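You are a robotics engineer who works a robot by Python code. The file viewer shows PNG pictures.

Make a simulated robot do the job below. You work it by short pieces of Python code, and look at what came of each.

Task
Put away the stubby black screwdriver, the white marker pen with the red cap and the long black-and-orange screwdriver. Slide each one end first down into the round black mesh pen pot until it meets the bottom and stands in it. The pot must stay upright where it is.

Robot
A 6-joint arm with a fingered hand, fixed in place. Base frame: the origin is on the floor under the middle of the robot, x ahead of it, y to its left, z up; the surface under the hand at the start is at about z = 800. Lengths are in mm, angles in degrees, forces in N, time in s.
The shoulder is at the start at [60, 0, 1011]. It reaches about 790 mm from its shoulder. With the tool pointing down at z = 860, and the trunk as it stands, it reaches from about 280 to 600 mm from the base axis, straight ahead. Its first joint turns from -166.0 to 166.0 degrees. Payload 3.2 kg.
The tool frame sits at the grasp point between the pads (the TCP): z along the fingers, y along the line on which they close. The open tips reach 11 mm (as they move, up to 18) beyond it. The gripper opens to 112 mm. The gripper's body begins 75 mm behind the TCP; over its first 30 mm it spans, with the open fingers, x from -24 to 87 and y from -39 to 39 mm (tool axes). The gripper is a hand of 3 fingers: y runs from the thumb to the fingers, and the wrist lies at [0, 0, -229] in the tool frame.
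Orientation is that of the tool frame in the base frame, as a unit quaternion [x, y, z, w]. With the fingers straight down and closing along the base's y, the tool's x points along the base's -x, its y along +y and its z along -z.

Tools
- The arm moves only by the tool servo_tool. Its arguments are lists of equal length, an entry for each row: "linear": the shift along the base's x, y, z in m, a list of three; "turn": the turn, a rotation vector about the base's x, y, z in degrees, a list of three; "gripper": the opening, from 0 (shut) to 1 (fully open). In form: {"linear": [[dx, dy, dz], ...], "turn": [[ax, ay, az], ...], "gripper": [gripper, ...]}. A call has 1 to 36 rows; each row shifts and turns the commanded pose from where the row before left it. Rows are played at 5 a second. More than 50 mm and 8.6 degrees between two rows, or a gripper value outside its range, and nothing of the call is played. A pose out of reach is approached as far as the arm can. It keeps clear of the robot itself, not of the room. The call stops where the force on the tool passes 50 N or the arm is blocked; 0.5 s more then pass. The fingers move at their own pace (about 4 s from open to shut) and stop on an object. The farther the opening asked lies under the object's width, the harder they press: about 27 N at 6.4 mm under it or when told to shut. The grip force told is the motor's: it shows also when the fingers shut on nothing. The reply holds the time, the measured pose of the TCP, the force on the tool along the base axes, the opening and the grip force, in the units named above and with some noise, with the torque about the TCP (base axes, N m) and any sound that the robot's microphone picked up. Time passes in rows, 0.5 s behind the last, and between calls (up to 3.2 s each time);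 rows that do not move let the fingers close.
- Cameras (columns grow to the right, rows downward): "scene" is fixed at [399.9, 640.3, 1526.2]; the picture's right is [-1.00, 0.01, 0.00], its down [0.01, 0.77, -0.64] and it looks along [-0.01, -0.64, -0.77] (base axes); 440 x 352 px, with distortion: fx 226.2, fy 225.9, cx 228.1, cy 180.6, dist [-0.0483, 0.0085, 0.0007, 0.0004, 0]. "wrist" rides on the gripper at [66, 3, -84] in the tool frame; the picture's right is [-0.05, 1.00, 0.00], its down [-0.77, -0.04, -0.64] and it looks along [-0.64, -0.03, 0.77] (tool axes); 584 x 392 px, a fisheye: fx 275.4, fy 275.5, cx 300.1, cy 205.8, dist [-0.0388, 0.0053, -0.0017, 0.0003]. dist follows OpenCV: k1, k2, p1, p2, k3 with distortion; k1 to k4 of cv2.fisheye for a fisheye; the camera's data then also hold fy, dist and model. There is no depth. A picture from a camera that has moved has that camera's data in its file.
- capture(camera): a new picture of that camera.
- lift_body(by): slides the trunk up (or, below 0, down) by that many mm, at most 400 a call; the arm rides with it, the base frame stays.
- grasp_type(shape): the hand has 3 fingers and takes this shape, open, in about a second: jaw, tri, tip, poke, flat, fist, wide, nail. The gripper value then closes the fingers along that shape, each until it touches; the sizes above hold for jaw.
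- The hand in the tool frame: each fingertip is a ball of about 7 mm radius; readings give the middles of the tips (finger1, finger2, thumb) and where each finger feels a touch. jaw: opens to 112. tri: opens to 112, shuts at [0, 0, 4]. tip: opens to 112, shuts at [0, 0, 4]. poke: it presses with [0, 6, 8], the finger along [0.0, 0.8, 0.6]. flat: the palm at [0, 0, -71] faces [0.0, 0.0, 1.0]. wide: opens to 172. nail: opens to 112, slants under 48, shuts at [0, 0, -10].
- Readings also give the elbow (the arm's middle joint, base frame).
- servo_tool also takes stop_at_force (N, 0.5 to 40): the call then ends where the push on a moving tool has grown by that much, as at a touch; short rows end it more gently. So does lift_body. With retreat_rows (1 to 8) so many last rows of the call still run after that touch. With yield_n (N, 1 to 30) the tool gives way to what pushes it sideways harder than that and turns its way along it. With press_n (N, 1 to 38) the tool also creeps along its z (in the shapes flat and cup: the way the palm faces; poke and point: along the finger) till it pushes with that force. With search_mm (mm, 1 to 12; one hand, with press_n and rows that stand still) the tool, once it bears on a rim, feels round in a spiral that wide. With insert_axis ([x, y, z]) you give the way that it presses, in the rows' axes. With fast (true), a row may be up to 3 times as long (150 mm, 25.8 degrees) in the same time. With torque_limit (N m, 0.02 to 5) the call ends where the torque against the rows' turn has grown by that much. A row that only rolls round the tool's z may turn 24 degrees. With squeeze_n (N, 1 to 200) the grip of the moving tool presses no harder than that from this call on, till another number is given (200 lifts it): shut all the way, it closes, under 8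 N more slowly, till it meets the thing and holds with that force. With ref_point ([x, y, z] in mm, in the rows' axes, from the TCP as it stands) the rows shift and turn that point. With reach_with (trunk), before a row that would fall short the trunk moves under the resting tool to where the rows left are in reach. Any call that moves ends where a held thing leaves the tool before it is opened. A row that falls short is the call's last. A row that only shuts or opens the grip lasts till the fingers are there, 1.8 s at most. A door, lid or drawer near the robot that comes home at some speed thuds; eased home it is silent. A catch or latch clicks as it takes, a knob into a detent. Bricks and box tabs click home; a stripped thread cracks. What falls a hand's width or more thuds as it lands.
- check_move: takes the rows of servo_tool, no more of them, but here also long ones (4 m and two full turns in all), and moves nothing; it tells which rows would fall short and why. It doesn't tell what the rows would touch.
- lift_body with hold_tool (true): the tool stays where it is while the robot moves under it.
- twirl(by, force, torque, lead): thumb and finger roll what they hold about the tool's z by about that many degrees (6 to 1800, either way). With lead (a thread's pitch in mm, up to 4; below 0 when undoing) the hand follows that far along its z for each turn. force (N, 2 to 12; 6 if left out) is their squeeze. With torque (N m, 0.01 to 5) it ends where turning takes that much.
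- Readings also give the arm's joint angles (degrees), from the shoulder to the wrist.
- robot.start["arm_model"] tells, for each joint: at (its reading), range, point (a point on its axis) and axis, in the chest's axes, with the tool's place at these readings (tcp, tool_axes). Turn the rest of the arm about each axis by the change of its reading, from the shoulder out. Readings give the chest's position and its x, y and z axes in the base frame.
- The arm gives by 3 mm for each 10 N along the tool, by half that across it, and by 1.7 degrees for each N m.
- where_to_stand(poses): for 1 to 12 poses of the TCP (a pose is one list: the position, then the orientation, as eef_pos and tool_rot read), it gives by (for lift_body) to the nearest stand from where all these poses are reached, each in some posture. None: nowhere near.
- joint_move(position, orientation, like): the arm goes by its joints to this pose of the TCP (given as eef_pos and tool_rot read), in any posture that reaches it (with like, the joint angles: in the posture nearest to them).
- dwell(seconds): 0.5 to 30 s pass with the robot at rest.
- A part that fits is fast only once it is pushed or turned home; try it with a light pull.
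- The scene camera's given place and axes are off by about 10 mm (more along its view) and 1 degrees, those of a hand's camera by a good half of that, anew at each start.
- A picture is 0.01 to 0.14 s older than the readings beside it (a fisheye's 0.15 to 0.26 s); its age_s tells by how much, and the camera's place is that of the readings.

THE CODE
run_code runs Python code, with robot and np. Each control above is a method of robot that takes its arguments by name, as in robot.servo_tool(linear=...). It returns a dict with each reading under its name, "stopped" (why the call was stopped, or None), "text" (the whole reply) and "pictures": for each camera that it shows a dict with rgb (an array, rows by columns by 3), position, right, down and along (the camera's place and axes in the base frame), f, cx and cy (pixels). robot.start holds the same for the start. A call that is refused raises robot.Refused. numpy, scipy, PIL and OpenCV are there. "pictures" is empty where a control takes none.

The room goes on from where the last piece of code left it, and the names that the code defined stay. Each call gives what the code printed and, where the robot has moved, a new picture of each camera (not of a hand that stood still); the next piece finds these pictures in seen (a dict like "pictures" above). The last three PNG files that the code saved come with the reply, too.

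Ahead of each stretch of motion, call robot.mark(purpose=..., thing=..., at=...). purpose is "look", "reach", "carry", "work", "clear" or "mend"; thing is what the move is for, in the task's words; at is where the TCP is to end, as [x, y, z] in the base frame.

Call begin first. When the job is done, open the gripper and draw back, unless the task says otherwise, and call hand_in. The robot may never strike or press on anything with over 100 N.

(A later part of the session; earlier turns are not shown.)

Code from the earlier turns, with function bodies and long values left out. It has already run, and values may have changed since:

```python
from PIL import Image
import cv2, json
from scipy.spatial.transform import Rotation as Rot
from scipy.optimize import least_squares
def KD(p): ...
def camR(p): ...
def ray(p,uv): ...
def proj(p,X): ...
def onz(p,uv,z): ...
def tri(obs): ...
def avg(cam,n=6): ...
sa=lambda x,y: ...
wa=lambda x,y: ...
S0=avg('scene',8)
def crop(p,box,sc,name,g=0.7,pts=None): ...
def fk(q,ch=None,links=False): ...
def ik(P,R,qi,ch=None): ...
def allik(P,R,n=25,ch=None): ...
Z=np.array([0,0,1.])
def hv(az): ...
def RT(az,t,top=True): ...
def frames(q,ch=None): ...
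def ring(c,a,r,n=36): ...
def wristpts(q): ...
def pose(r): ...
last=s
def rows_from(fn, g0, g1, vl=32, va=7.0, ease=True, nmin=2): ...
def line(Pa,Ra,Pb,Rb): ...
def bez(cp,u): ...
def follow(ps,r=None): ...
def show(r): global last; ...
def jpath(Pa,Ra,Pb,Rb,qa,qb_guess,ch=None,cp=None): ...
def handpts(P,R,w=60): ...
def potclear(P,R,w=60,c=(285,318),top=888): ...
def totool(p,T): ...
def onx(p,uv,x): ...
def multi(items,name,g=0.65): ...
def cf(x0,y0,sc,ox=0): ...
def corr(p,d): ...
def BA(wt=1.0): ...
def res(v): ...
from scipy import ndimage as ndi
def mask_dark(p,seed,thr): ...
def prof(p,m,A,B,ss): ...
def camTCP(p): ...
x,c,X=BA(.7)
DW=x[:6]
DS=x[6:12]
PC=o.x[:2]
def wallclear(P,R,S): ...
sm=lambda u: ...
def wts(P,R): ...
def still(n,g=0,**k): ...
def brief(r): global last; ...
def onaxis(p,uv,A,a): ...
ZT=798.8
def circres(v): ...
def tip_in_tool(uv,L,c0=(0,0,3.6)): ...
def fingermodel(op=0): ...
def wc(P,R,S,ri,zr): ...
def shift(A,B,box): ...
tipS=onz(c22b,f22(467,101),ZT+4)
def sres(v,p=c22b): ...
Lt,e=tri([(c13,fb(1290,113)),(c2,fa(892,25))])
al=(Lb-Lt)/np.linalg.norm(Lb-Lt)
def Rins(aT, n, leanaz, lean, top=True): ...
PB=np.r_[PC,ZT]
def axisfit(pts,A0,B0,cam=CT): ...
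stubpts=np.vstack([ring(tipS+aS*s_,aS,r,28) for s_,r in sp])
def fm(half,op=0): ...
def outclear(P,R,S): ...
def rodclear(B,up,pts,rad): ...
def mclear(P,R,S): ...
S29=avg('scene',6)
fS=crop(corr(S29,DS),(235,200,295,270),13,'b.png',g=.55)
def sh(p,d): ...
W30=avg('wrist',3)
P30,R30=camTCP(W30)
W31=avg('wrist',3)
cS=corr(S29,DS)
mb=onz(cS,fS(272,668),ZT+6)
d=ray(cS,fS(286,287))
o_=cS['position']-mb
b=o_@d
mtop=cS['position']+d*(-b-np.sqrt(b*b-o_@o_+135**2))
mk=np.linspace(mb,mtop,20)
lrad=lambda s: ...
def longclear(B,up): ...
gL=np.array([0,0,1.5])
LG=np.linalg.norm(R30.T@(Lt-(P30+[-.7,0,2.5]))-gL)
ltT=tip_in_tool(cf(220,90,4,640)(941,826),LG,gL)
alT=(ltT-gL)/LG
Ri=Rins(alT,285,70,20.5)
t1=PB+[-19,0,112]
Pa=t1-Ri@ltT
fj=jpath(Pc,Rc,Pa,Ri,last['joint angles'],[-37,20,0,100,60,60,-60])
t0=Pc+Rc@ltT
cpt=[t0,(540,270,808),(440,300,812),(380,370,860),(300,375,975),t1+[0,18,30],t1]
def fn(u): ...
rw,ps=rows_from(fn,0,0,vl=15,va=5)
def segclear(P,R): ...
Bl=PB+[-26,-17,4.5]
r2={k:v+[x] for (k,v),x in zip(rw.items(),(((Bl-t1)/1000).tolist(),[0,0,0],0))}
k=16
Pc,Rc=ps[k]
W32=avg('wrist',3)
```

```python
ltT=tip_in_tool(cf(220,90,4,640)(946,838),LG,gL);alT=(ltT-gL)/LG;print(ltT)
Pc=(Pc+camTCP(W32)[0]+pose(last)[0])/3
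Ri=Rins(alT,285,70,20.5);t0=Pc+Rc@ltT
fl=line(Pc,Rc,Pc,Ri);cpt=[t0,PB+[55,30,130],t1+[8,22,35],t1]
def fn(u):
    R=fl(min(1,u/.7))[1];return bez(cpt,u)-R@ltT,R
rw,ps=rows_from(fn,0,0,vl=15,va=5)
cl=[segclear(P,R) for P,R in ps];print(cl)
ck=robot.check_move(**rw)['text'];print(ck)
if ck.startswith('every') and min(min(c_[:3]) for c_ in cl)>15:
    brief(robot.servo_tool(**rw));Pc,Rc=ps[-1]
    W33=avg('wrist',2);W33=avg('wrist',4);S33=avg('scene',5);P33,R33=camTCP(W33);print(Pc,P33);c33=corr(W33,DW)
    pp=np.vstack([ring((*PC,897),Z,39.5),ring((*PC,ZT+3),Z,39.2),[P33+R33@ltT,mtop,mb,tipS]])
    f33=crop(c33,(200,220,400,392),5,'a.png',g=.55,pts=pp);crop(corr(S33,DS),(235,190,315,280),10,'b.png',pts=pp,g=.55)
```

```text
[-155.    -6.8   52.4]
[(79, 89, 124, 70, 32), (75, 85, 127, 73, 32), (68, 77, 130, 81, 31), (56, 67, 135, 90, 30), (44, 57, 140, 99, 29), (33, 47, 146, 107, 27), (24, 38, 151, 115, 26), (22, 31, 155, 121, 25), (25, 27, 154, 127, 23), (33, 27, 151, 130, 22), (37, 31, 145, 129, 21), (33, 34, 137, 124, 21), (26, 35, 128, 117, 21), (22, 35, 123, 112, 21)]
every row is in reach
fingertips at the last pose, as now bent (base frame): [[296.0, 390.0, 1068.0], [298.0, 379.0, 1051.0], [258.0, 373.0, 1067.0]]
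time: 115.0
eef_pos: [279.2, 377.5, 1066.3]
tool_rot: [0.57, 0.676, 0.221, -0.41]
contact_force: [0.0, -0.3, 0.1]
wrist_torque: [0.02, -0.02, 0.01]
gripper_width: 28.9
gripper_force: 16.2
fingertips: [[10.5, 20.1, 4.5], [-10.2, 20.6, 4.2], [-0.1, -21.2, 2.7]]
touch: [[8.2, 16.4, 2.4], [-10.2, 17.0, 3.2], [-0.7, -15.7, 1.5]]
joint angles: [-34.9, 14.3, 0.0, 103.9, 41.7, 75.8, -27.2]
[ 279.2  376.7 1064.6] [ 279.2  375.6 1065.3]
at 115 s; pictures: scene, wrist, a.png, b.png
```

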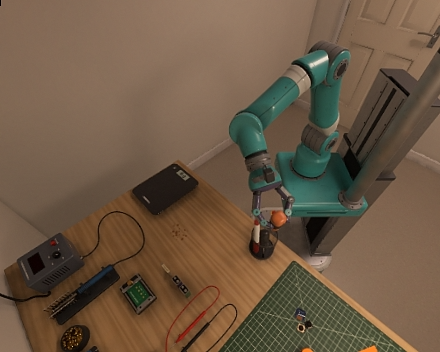

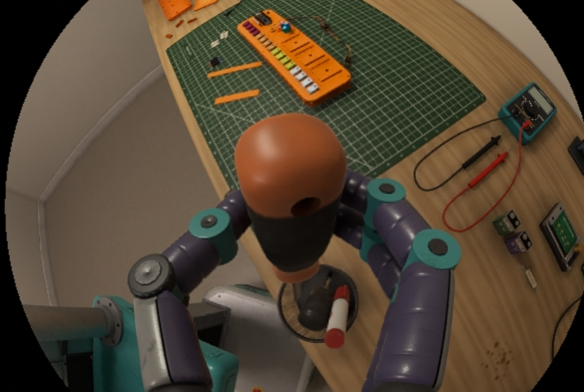

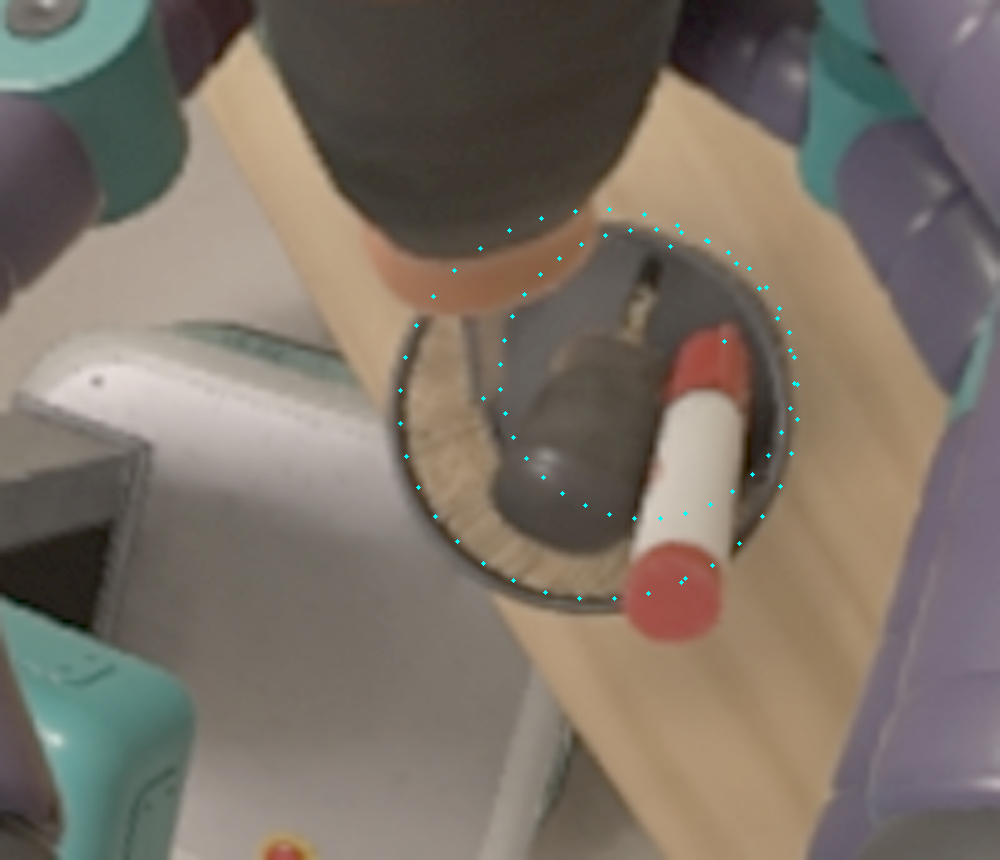

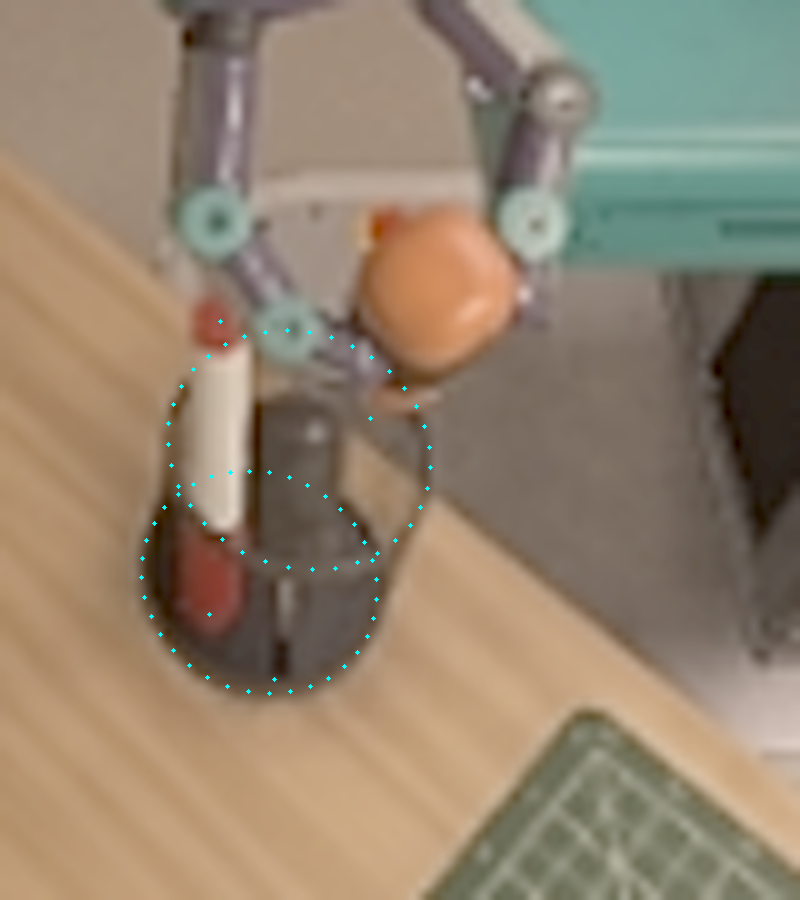

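```python
def potoff(p,rim):
    o=least_squares(lambda v:np.linalg.norm(onz(p,rim,896.5)[:,:2]-v[:2],axis=1)-v[2],[278,324,39.5]);print('rim',o.x,np.std(o.fun).round(2));return np.r_[o.x[:2]-PC,0]
off=potoff(c33,[f33(*q) for q in[(396,410),(412,340),(410,480),(460,556),(520,595),(590,606),(760,520),(788,440),(785,360),(745,280),(690,240),(620,221)]])
ltT=tip_in_tool(f33(481,402),LG,gL);alT=(ltT-gL)/LG
tnow=P33+R33@ltT-off;print(tnow-PB)
way=[tnow]+[PB+[np.interp(h,[4,60,112],[-26,-25.5,(tnow-PB)[0]]),np.interp(h,[4,60,112],[-17,-4,(tnow-PB)[1]]),h] for h in[108,101,92,82,72,62,52,43,35,28,23,20]]
print([np.round(longclear(w,-Rc@alT),1).tolist() for w in way])
lin=(np.diff(way,axis=0)/1000).tolist();n=len(lin)
brief(robot.servo_tool(linear=lin,turn=[[0,0,0]]*n,gripper=[0]*n));Pc=Pc+way[-1]-way[0]
W34=avg('wrist',2);W34=avg('wrist',4);S34=avg('scene',5);P34,R34=camTCP(W34);print(Pc,P34);c34=corr(W34,DW)
pp=np.vstack([ring((*PC,897),Z,39.5),ring((*PC,ZT+3),Z,39.2),[P34+R34@ltT,mtop,mb,tipS]])
f34=crop(c34,(200,220,400,392),5,'a.png',g=.5,pts=pp);crop(corr(S34,DS),(235,190,315,280),10,'b.png',pts=pp,g=.55)
```

```text
rim [277.8 322.2  39.5] 0.39
[-18.9  -0.4 113.1]
[[34.5, 104.7, 20.2, 34.5], [29.8, 99.5, 17.0, 34.2], [23.8, 92.5, 14.0, 34.2], [16.8, 83.4, 12.7, 34.2], [11.3, 73.3, 11.8, 34.5], [7.4, 63.3, 11.9, 34.8], [4.9, 53.2, 11.5, 35.1], [3.3, 43.3, 11.8, 34.3], [2.5, 34.4, 12.1, 33.3], [1.9, 26.6, 12.3, 32.5], [1.5, 19.8, 12.3, 31.8], [1.5, 15.1, 12.4, 31.2], [1.2, 12.3, 12.3, 30.9]]
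time: 117.9
eef_pos: [271.9, 363.1, 972.5]
tool_rot: [0.57, 0.677, 0.22, -0.411]
contact_force: [-0.1, -0.6, -1.2]
wrist_torque: [0.01, -0.01, -0.03]
gripper_width: 28.8
gripper_force: 16.2
fingertips: [[10.5, 20.1, 4.5], [-10.2, 20.6, 4.2], [-0.1, -21.2, 2.7]]
touch: [[9.2, 16.3, 1.8], [-10.8, 16.9, 2.6], [-0.6, -15.7, 2.4]]
joint angles: [-33.7, 21.4, 0.0, 116.9, 54.5, 67.5, -46.1]
[272.3 363.8 971.5] [271.4 362.8 970.5]
at 118 s; pictures: scene, wrist, a.png, b.png
```

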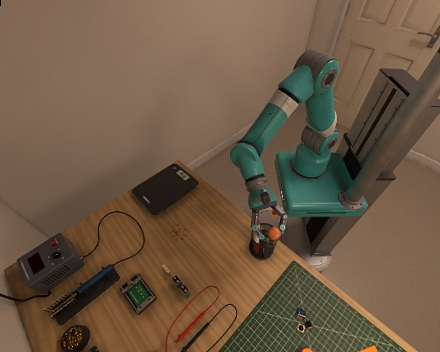

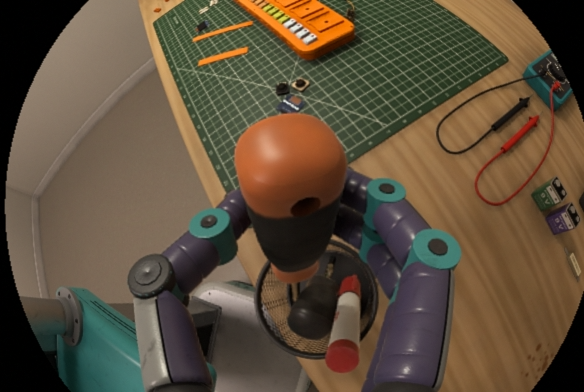

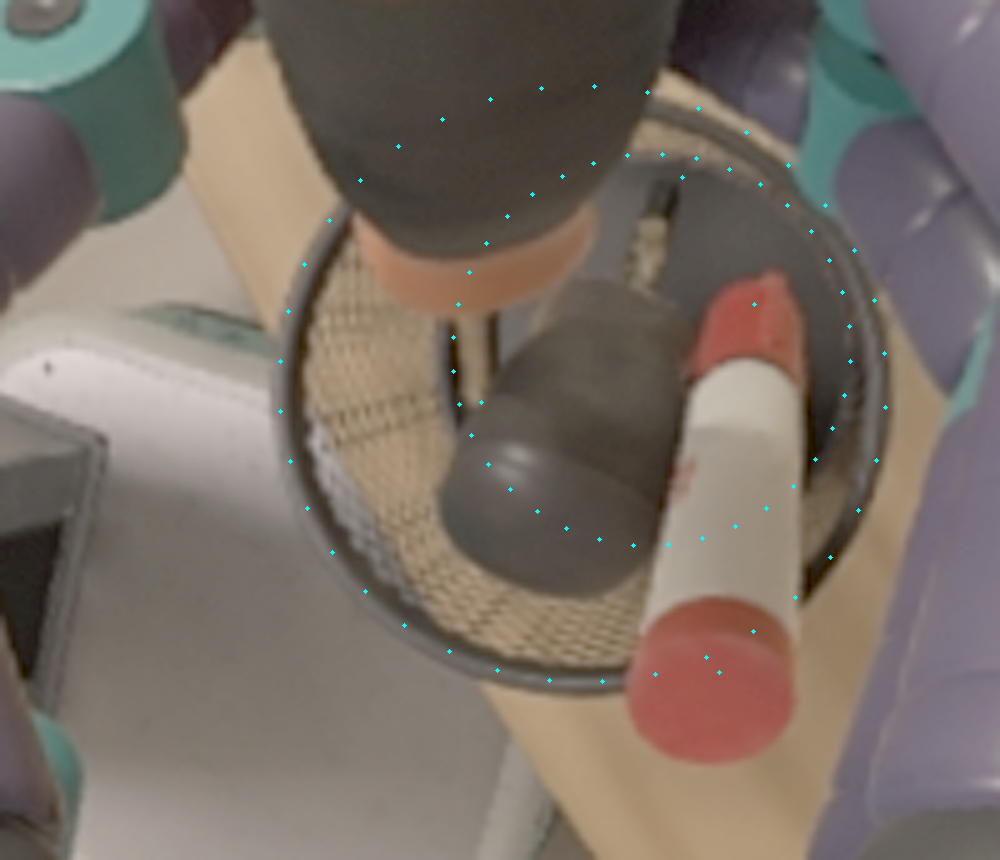

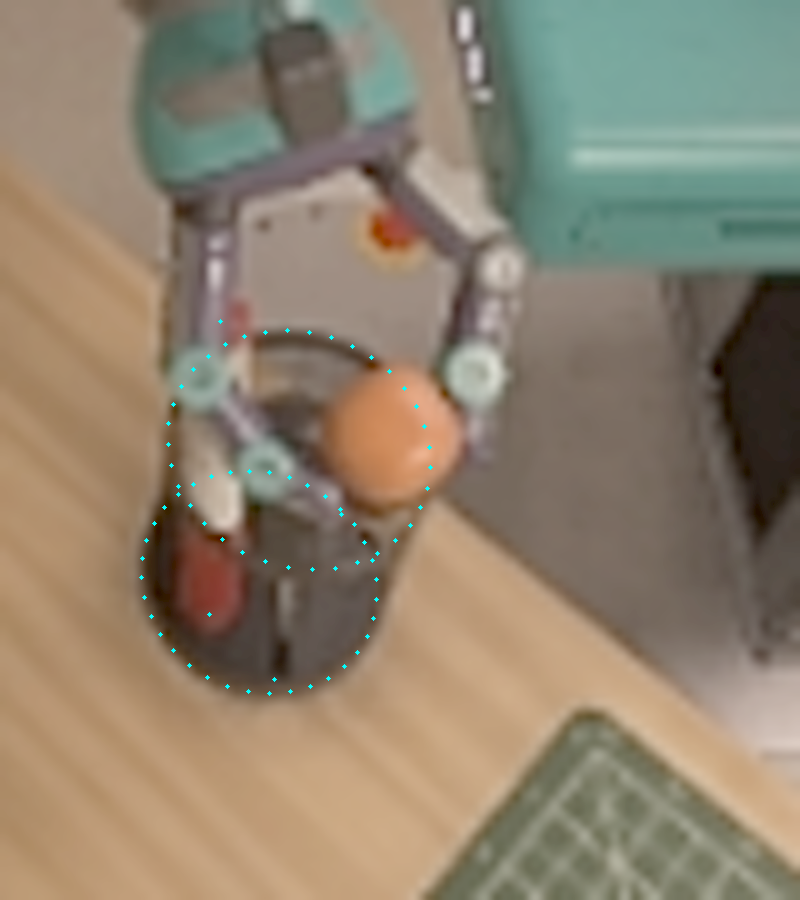

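```python
off=potoff(c34,[f34(*q) for q in[(278,400),(300,275),(300,505),(375,610),(470,667),(580,688),(850,525),(882,420),(872,310),(815,205),(745,138),(670,106)]])
tnow=P34+R34@ltT-off;print(tnow-PB)
tg=PB+[-26.8,-17.5,4.5]
way=[tnow]+[np.r_[(tnow+(tg-tnow)*min(1,(tnow[2]-ZT-h)/(tnow[2]-ZT-6)))[:2],ZT+h] for h in[17,14,11,8.5,6.5,5,3.7,2.4,1.2,0,-1]]
print([np.round(longclear(w,-Rc@alT),1).tolist() for w in way])
lin=(np.diff(way,axis=0)/1000).tolist();n=len(lin)
brief(robot.servo_tool(linear=lin,turn=[[0,0,0]]*n,gripper=[0]*n,stop_at_force=2.2))
W35=avg('wrist',2);W35=avg('wrist',4);S35=avg('scene',5);P35,R35=camTCP(W35);c35=corr(W35,DW)
Pc=(P35+pose(last)[0])/2;print(Pc+Rc@ltT-off-PB)
pp=np.vstack([ring((*PC,897),Z,39.5),ring((*PC,ZT+3),Z,39.2),[P35+R35@ltT,mtop,mb,tipS]])
f35=crop(c35,(200,220,400,392),5,'a.png',g=.5,pts=pp);crop(corr(S35,DS),(235,190,315,280),10,'b.png',pts=pp,g=.55)
```

```text
rim [278.  323.1  39.6] 0.12
[-26.8 -14.5  18.4]
[[1.6, 10.2, 12.3, 31.6], [1.6, 8.9, 12.3, 31.4], [1.3, 6.3, 12.3, 31.1], [1.0, 4.1, 12.3, 30.7], [0.8, 2.8, 8.6, 30.4], [0.7, 2.3, 5.1, 30.2], [0.6, 2.2, 3.9, 30.0], [0.5, 2.4, 2.9, 29.9], [0.5, 2.8, 1.9, 29.5], [0.5, 3.2, 1.1, 29.1], [0.6, 3.6, 0.8, 29.3], [0.7, 3.9, 0.7, 29.1]]
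time: 120.3
eef_pos: [271.1, 361.1, 956.4]
tool_rot: [0.57, 0.677, 0.22, -0.411]
contact_force: [-0.4, -0.2, -0.8]
wrist_torque: [-0.02, 0.08, -0.02]
gripper_width: 28.7
gripper_force: 15.8
fingertips: [[10.5, 20.1, 4.5], [-10.2, 20.6, 4.2], [-0.1, -21.2, 2.7]]
touch: [[8.7, 15.7, 2.3], [-10.0, 16.9, 2.8], [-1.4, -16.4, 1.8]]
joint angles: [-33.4, 23.2, 0.0, 118.2, 56.4, 66.7, -49.4]
stopped in row 10: the force on the tool changed by as much as was asked; the commanded pose now lies on the row's line, as far along as the tool got
[-27.1 -15.6   3.9]
at 120 s; pictures: scene, wrist, a.png, b.png
```

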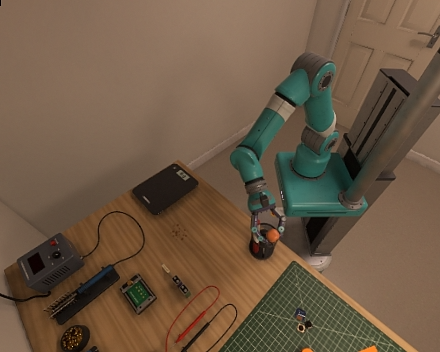

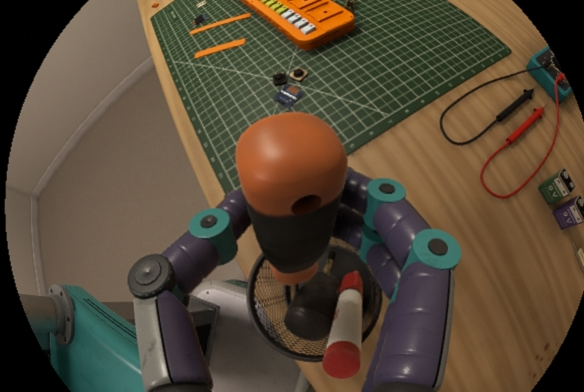

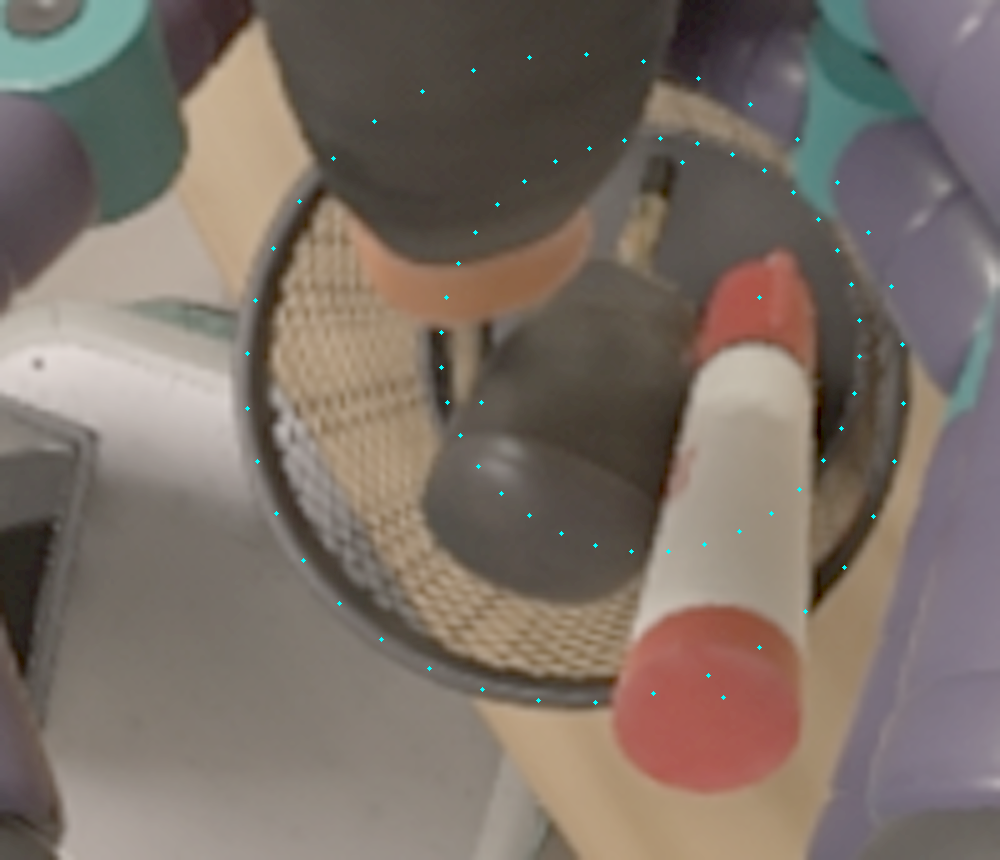

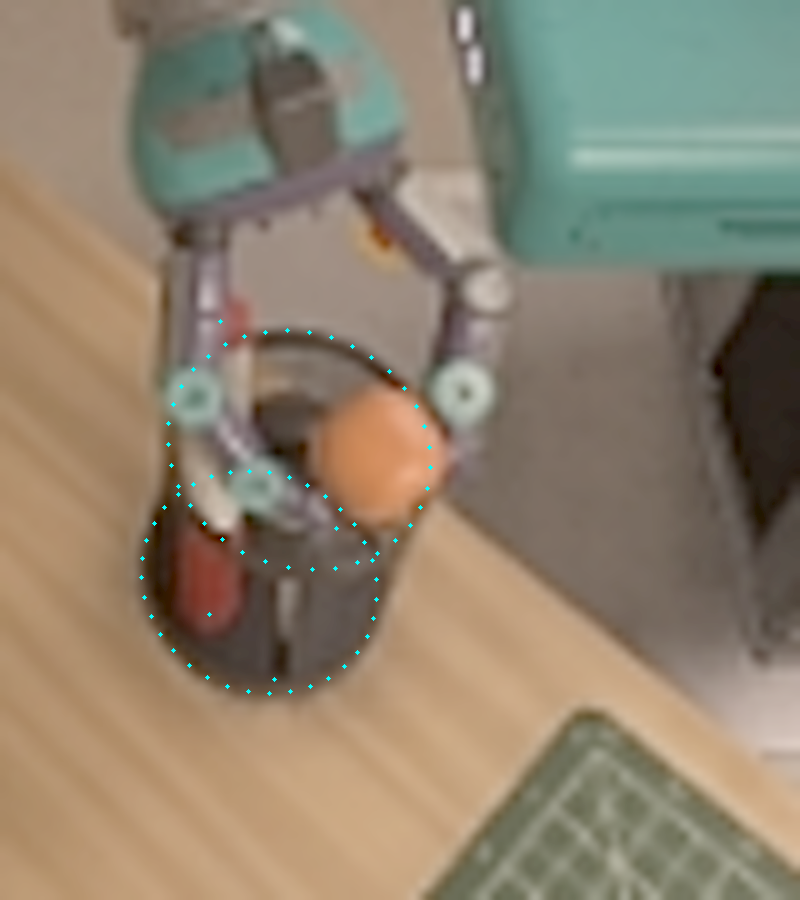

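```python
tp=Pc+Rc@ltT
for dl in(2,2.5,3,3.5):
    Rn=Rot.from_rotvec(np.cross(Z,hv(72))*np.radians(dl)).as_matrix()@Rc;print(dl,np.round(longclear(tp-off,-Rn@alT),1))
Rn=Rot.from_rotvec(np.cross(Z,hv(72))*np.radians(2.2)).as_matrix()@Rc;Pn=tp-Rn@ltT
rw,ps=rows_from(line(Pc,Rc,Pn,Rn),0,0,vl=2,ease=False)
ws=[29,32,32,35,35,38,41,44,47,50,53,56]
rw={'linear':rw['linear']+[[0,0,0]]*len(ws),'turn':rw['turn']+[[0,0,0]]*len(ws),'gripper':rw['gripper']+[w/112 for w in ws]}
robot.mark(purpose='clear',thing='long black-and-orange screwdriver',at=Pn.tolist())
brief(robot.servo_tool(**rw));Pc,Rc=Pn,Rn
W36=avg('wrist',2);W36=avg('wrist',4);S36=avg('scene',5);P36,R36=camTCP(W36);c36=corr(W36,DW)
pp=np.vstack([ring((*PC,897),Z,39.5),ring((*PC,ZT+3),Z,39.2),[mtop,mb,tipS]])
f36=crop(c36,(150,70,450,392),3,'a.png',g=.5,pts=pp);crop(corr(S36,DS),(235,190,315,280),10,'b.png',pts=pp,g=.55)
```

```text
2 [ 2.2  3.1 -1.6 30. ]
2.5 [ 2.4  3.1 -2.5 29.9]
3 [ 2.4  3.1 -3.3 29.8]
3.5 [ 2.4  3.1 -4.1 29.7]
time: 124.3
eef_pos: [274.2, 366.4, 955.5]
tool_rot: [0.578, 0.679, 0.205, -0.405]
contact_force: [0.2, 0.1, -0.6]
mean force: [0.13, -0.08, 0.06]
wrist_torque: [0.0, -0.01, 0.0]
gripper_width: 55.0
gripper_force: 0.1
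fingertips: [[9.6, 34.0, 4.1], [-9.4, 34.1, 4.1], [0.0, -34.7, 3.6]]
joint angles: [-34.5, 23.9, 0.0, 115.7, 54.3, 65.9, -44.8]
at 124 s; pictures: scene, wrist, a.png, b.png
```

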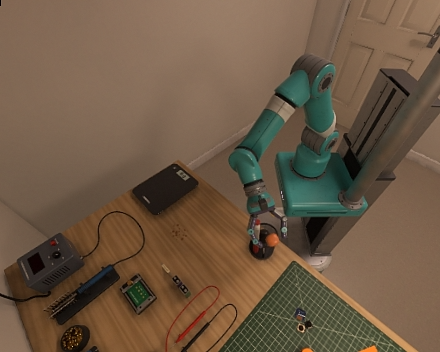

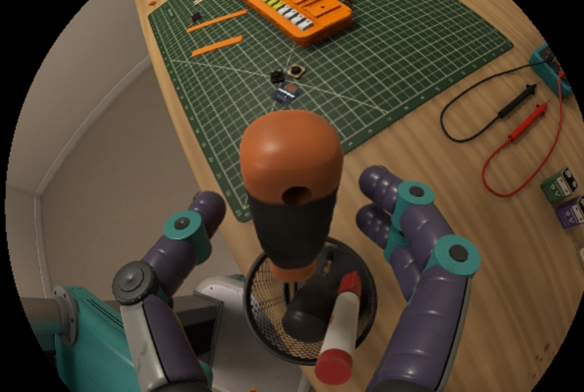

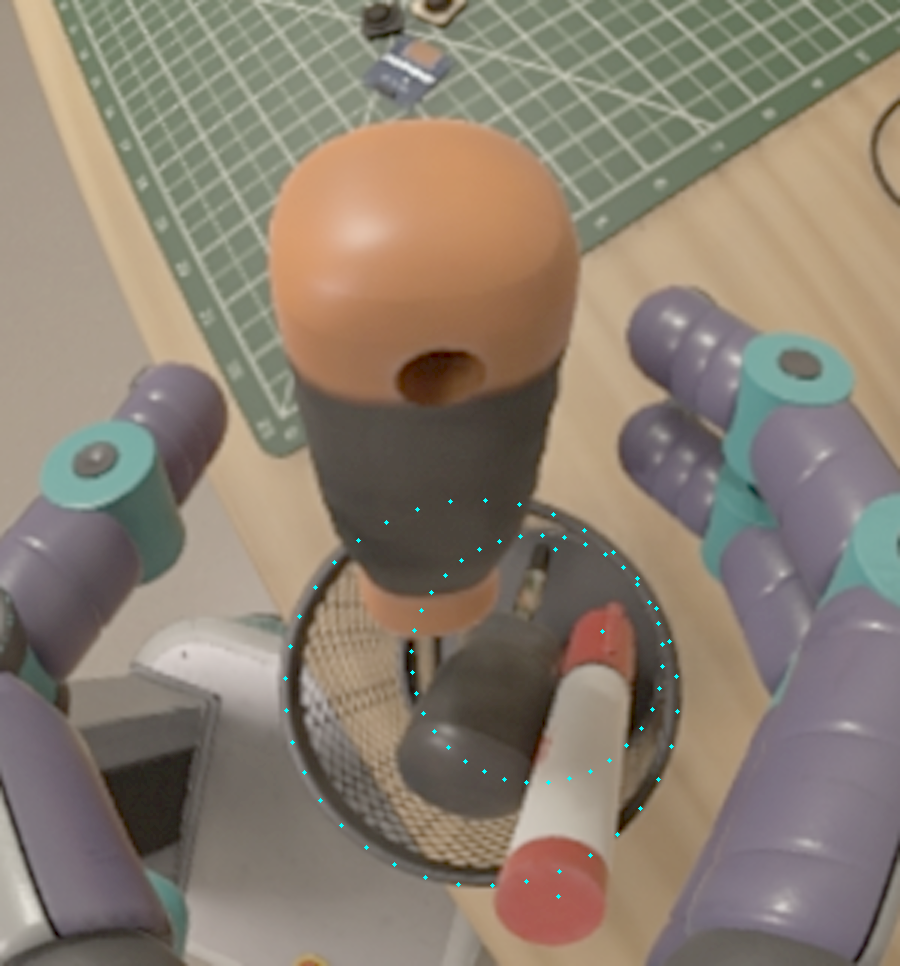

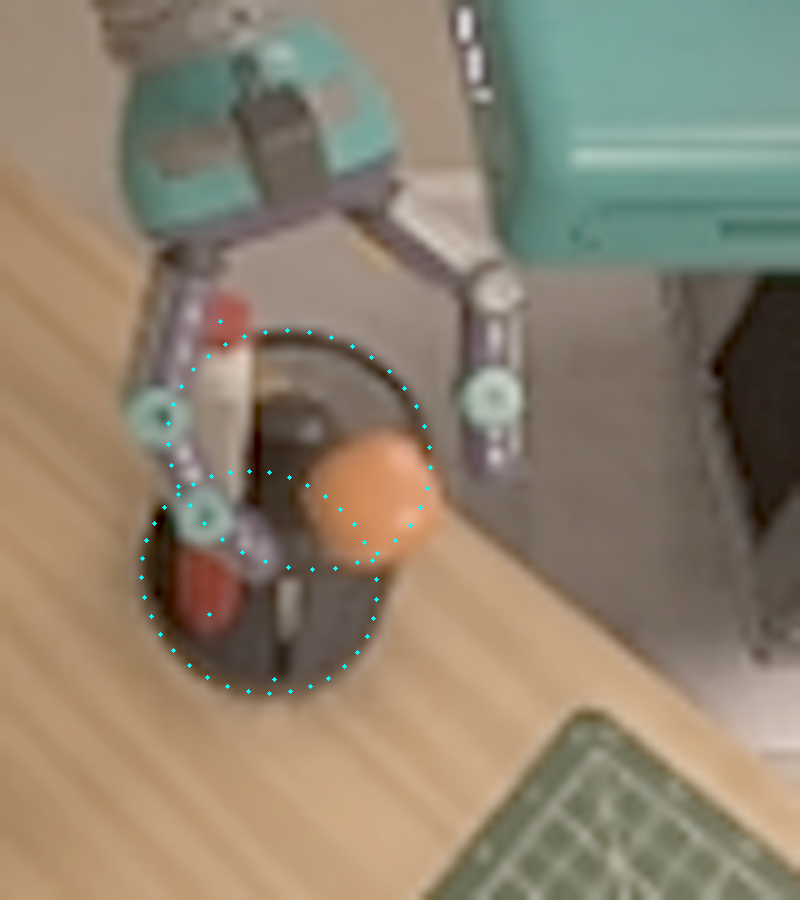

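```python
Pe=Pc-Rc[:,2]*120+[35,0,40]
rw,ps=rows_from(lambda u:(bez([Pc,Pc-Rc[:,2]*80,Pe],u),Rc),.55,1,vl=18)
mk=np.linspace(mb,mtop+[-2,-4,0],20)
print([round(mclear(P,R,fm(g*56+7))) for (P,R),g in zip(ps[1:],rw['gripper'])])
ck=robot.check_move(**rw)['text'];print(ck)
if ck.startswith('every'):
    robot.mark(purpose='clear',thing='long black-and-orange screwdriver',at=Pe.tolist())
    brief(robot.servo_tool(**rw));Pc=Pe
W37=avg('wrist',3);W37=avg('wrist',6);S37=avg('scene',8);c37=corr(W37,DW)
u=proj(c37,PB+[0,0,70]).round().astype(int);print(u)
bx=(u[0]-70,u[1]-100,u[0]+70,min(392,u[1]+60))
f37=crop(c37,bx,7,'a.png',g=.5)
multi([(S0,(235,200,295,275),10),(S37,(235,200,295,275),10)],'b.png',g=.55)
dimg=np.clip(np.abs(S37['rgb'].astype(int)-S0['rgb'].astype(int))*4,0,255).astype(np.uint8)
Image.fromarray(dimg[150:]).resize((1320,606)).save('c.png')
```

```text
[36, 40, 43, 45, 53, 64, 79, 94, 111, 124, 130]
every row is in reach
fingertips at the last pose, as now bent (base frame): [[377.0, 294.0, 1065.0], [377.0, 281.0, 1049.0], [311.0, 270.0, 1071.0]]
time: 126.9
eef_pos: [345.4, 274.4, 1065.8]
tool_rot: [0.577, 0.679, 0.205, -0.405]
contact_force: [0.2, 0.3, -0.2]
wrist_torque: [0.04, 0.02, 0.02]
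gripper_width: 111.5
gripper_force: 0.1
fingertips: [[10.3, 62.7, 3.7], [-9.9, 62.9, 3.7], [0.4, -64.4, 2.6]]
joint angles: [-16.3, 17.5, 0.0, 98.1, 25.8, 95.7, -39.8]
[289 195]
at 127 s; pictures: scene, wrist, a.png, b.png, c.png
```

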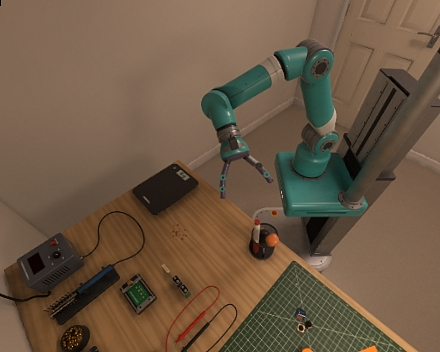

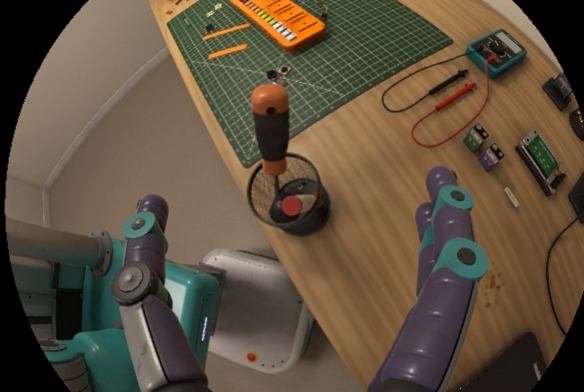

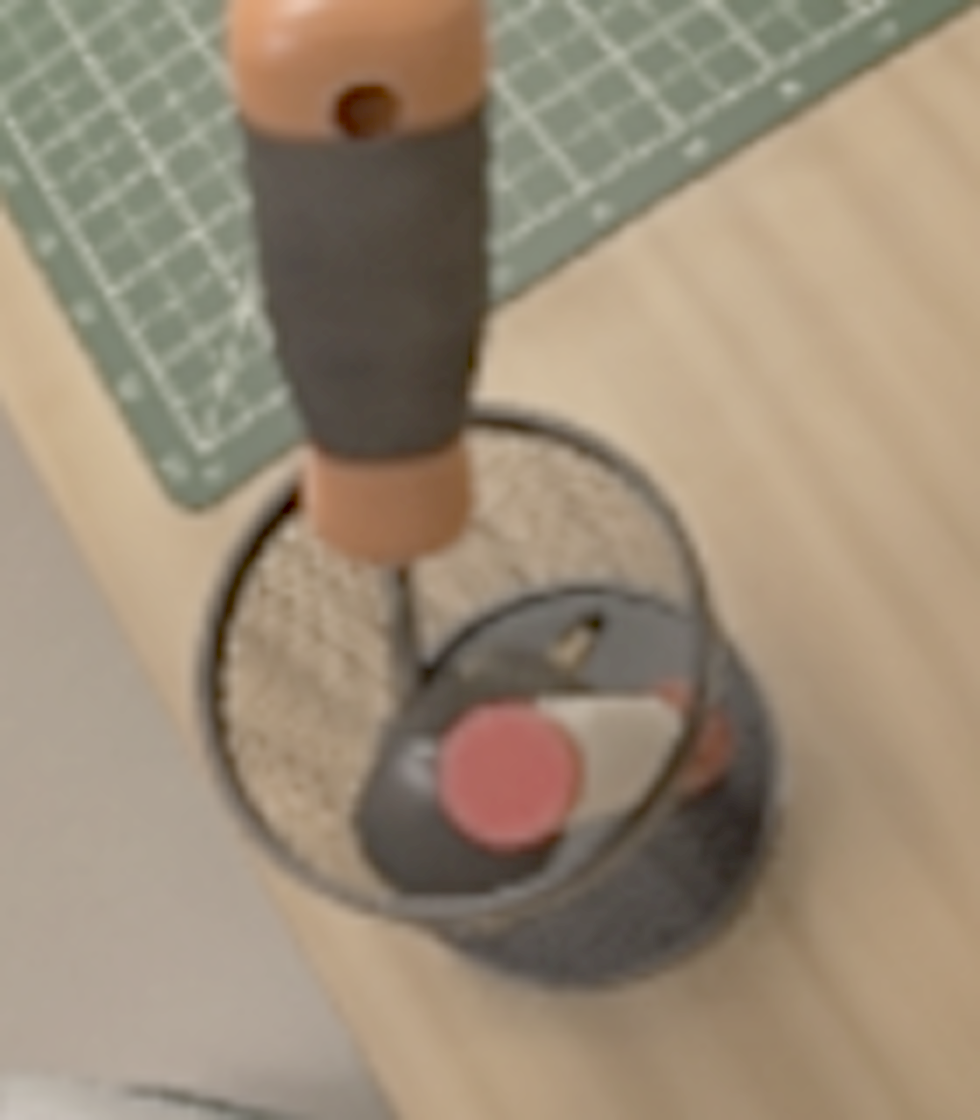

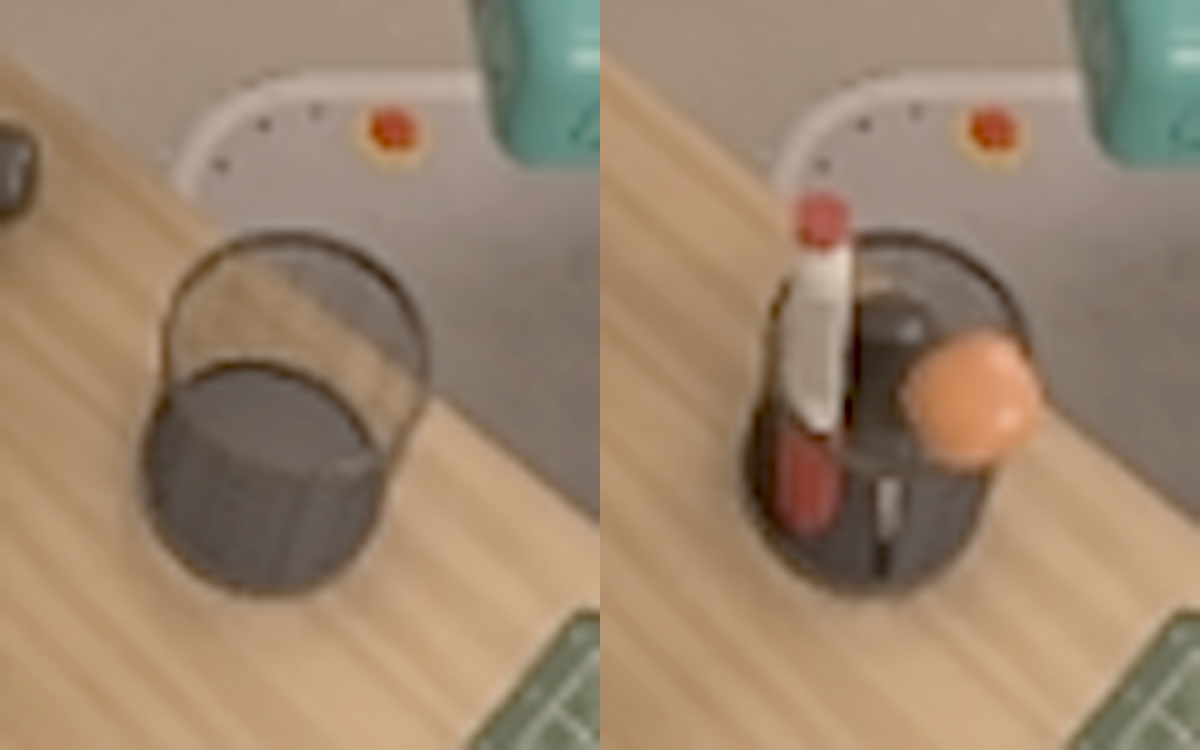

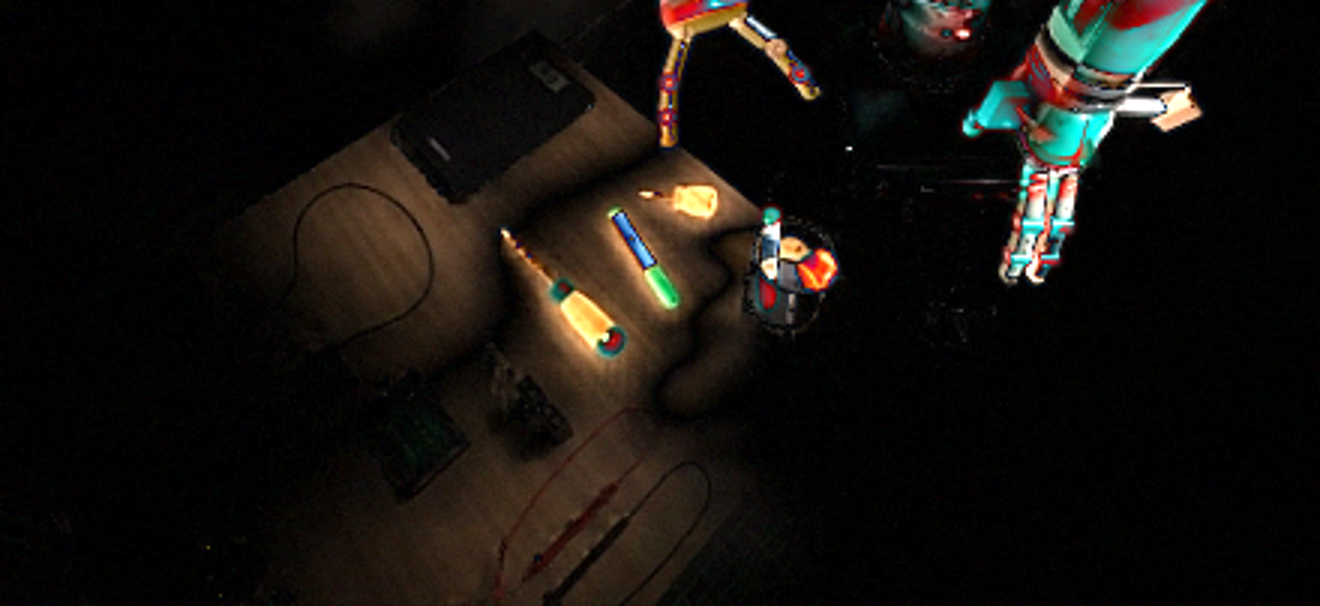

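```python
cS=corr(S37,DS);gs=cf(235,200,10,600)
s_h=(X['hole']-Lt)@al;r_h=np.linalg.norm(X['hole']-Lt-s_h*al);print('hole',s_h,r_h)
H,e=tri([(c36,f36(441,378)),(c37,f37(367,111))]);print(H-PB,e)
top,e=tri([(cS,gs(974,398)),(c37,(270,101)),(c36,f36(424,262))]);print('handle top centre',top-PB,e)
nk,e=tri([(c37,f37(392,520)),(c36,f36(431,590))]);print('neck',nk-PB,e)
def f(v):
    B=v[:3];up=hv(v[3])*np.sin(np.radians(v[4]))+Z*np.cos(np.radians(v[4]))
    r=[(H-B)@up-s_h,*np.cross(top-B,up)]
    for p,q in[(c37,f37(402,600)),(c37,f37(411,680)),(c36,f36(429,660))]:
        n=np.cross(up,ray(p,q));r.append((B-p['position'])@n/np.linalg.norm(n))
    return r+list(np.cross(nk-B,up)*.5)
o=least_squares(f,[*(PB+[-27,-17,4]),72,26]);print('long tip',o.x[:3]-PB,'lean',o.x[3:])
mt,e=tri([(cS,gs(822,218)),(c37,f37(505,776))]);mbb=onz(cS,gs(808,508),ZT+5);u_=(mt-mbb)/np.linalg.norm(mt-mbb)
print('marker low end',mt-135*u_-PB,np.degrees(np.arccos(u_[2])),e)
print('stubby tip',tri([(cS,gs(880,583)),(c37,f37(603,616))])[0]-PB)
print('pot shift px',shift(S0,S37,(252,255,260,262)))
```

```text
hole 191.62765345322953 12.897440045413546
[  5.7  42.7 185.4] [0.1, 0.1]
handle top centre [ -1.4  56.2 178.7] [0.4, 0.1, 0.5]
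neck [-12.7  19.3 100.4] [0.5, 0.5]
long tip [-26.3 -23.9   7.8] lean [72.8 26.1]
marker low end [18.1 11.4  3.8] 15.123133794261712 [0.2, 0.2]
stubby tip [-3.8 35.5  2.3]
pot shift px [0.2, 0.03]
at 127 s; pictures: none, as the robot has not moved
```

```python
xs=np.arange(100,520,.7);ys=np.arange(340,700,.7);GX,GY=np.meshgrid(xs,ys)
def top_(p,z=801):
    u=proj(p,np.c_[GX.ravel(),GY.ravel(),np.full(GX.size,z)]).astype(np.float32).reshape(*GX.shape,2)
    return cv2.remap(p['rgb'],u[...,0],u[...,1],cv2.INTER_CUBIC)
A_,B_=top_(c36),top_(c37);ga,gb=[cv2.GaussianBlur(cv2.cvtColor(i,cv2.COLOR_RGB2GRAY),(0,0),1.2) for i in(A_,B_)]
gm=lambda I:ndi.binary_erosion(ndi.uniform_filter(I[...,1].astype(float)-I[...,0],9)>2,iterations=12)
p0=cv2.goodFeaturesToTrack(ga,300,.03,10,mask=(gm(A_)&gm(B_)).astype(np.uint8))
p1,st,_=cv2.calcOpticalFlowPyrLK(ga,gb,p0,None,winSize=(25,25),maxLevel=1);ok=(st[:,0]==1)&(np.linalg.norm(p1-p0,axis=2)[:,0]<7)
w=lambda q:np.c_[100+q[ok,0,0]*.7,340+q[ok,0,1]*.7,np.full(ok.sum(),801)]
u0,u1=proj(c36,w(p0)),proj(c37,w(p1));print(ok.sum())
r36=[f36(*q) for q in[(285,690),(310,592),(322,795),(390,858),(460,879),(650,795),(677,700),(660,610),(600,537),(550,511)]]
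r37=[f37(*q) for q in[(204,680),(235,555),(285,490),(240,810),(320,882),(430,908),(660,790),(705,660),(680,540),(600,447),(500,412)]]
def f(v):
    a,b=corr(c36,v[:6]),corr(c37,v[6:12])
    return np.r_[((proj(b,onz(a,u0,v[12]))-u1)/.4).ravel(),v[:12]/np.tile([.8,.8,.8,.25,.25,.25],2),
      (np.linalg.norm(onz(a,r36,v[15])[:,:2]-v[13:15],axis=1)-v[16])/.3,(np.linalg.norm(onz(b,r37,v[15])[:,:2]-v[13:15],axis=1)-v[16])/.3,(v[16]-39.6)/.2]
o=least_squares(f,np.r_[np.zeros(12),801,PC,897,39.6],loss='soft_l1');print(o.x,np.std(o.fun))
a,b=corr(c36,o.x[:6]),corr(c37,o.x[6:12])
H,e=tri([(a,f36(441,378)),(b,f37(367,111))]);print(H,e)
up=hv(72.8)*np.sin(np.radians(26.1))+Z*np.cos(np.radians(26.1));rad=(H-top)-((H-top)@up)*up
tipz=(H-rad-s_h*up)[2];print('tip z',tipz,'over mat top',tipz-o.x[12],'below rim',o.x[15]-tipz)
r35=[f35(*q) for q in[(241,380),(275,240),(262,480),(340,598),(450,672),(580,699),(860,535),(903,400)]]
o5=least_squares(lambda v:np.linalg.norm(onz(c35,r35,v[2])[:,:2]-v[:2],axis=1)-39.6,[278,324,897]);print('at felt touch: below rim',o5.x[2]-(P35+R35@ltT)[2])
```

```text
296
[ -0.3   0.1  -1.   -0.    0.1  -0.    0.3  -0.1   1.   -0.1   0.    0.1 799.6 278.3 324.1 896.   39.8] 0.33579092090626506
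[283.3 367.3 981.7] [0.2, 0.2]
tip z 804.6254852993119 over mat top 5.018227170368391 below rim 91.39844789515007
at felt touch: below rim 94.15911356785
at 127 s; pictures: none, as the robot has not moved
```

Request:
hand_in()

```text
Handed in.
```

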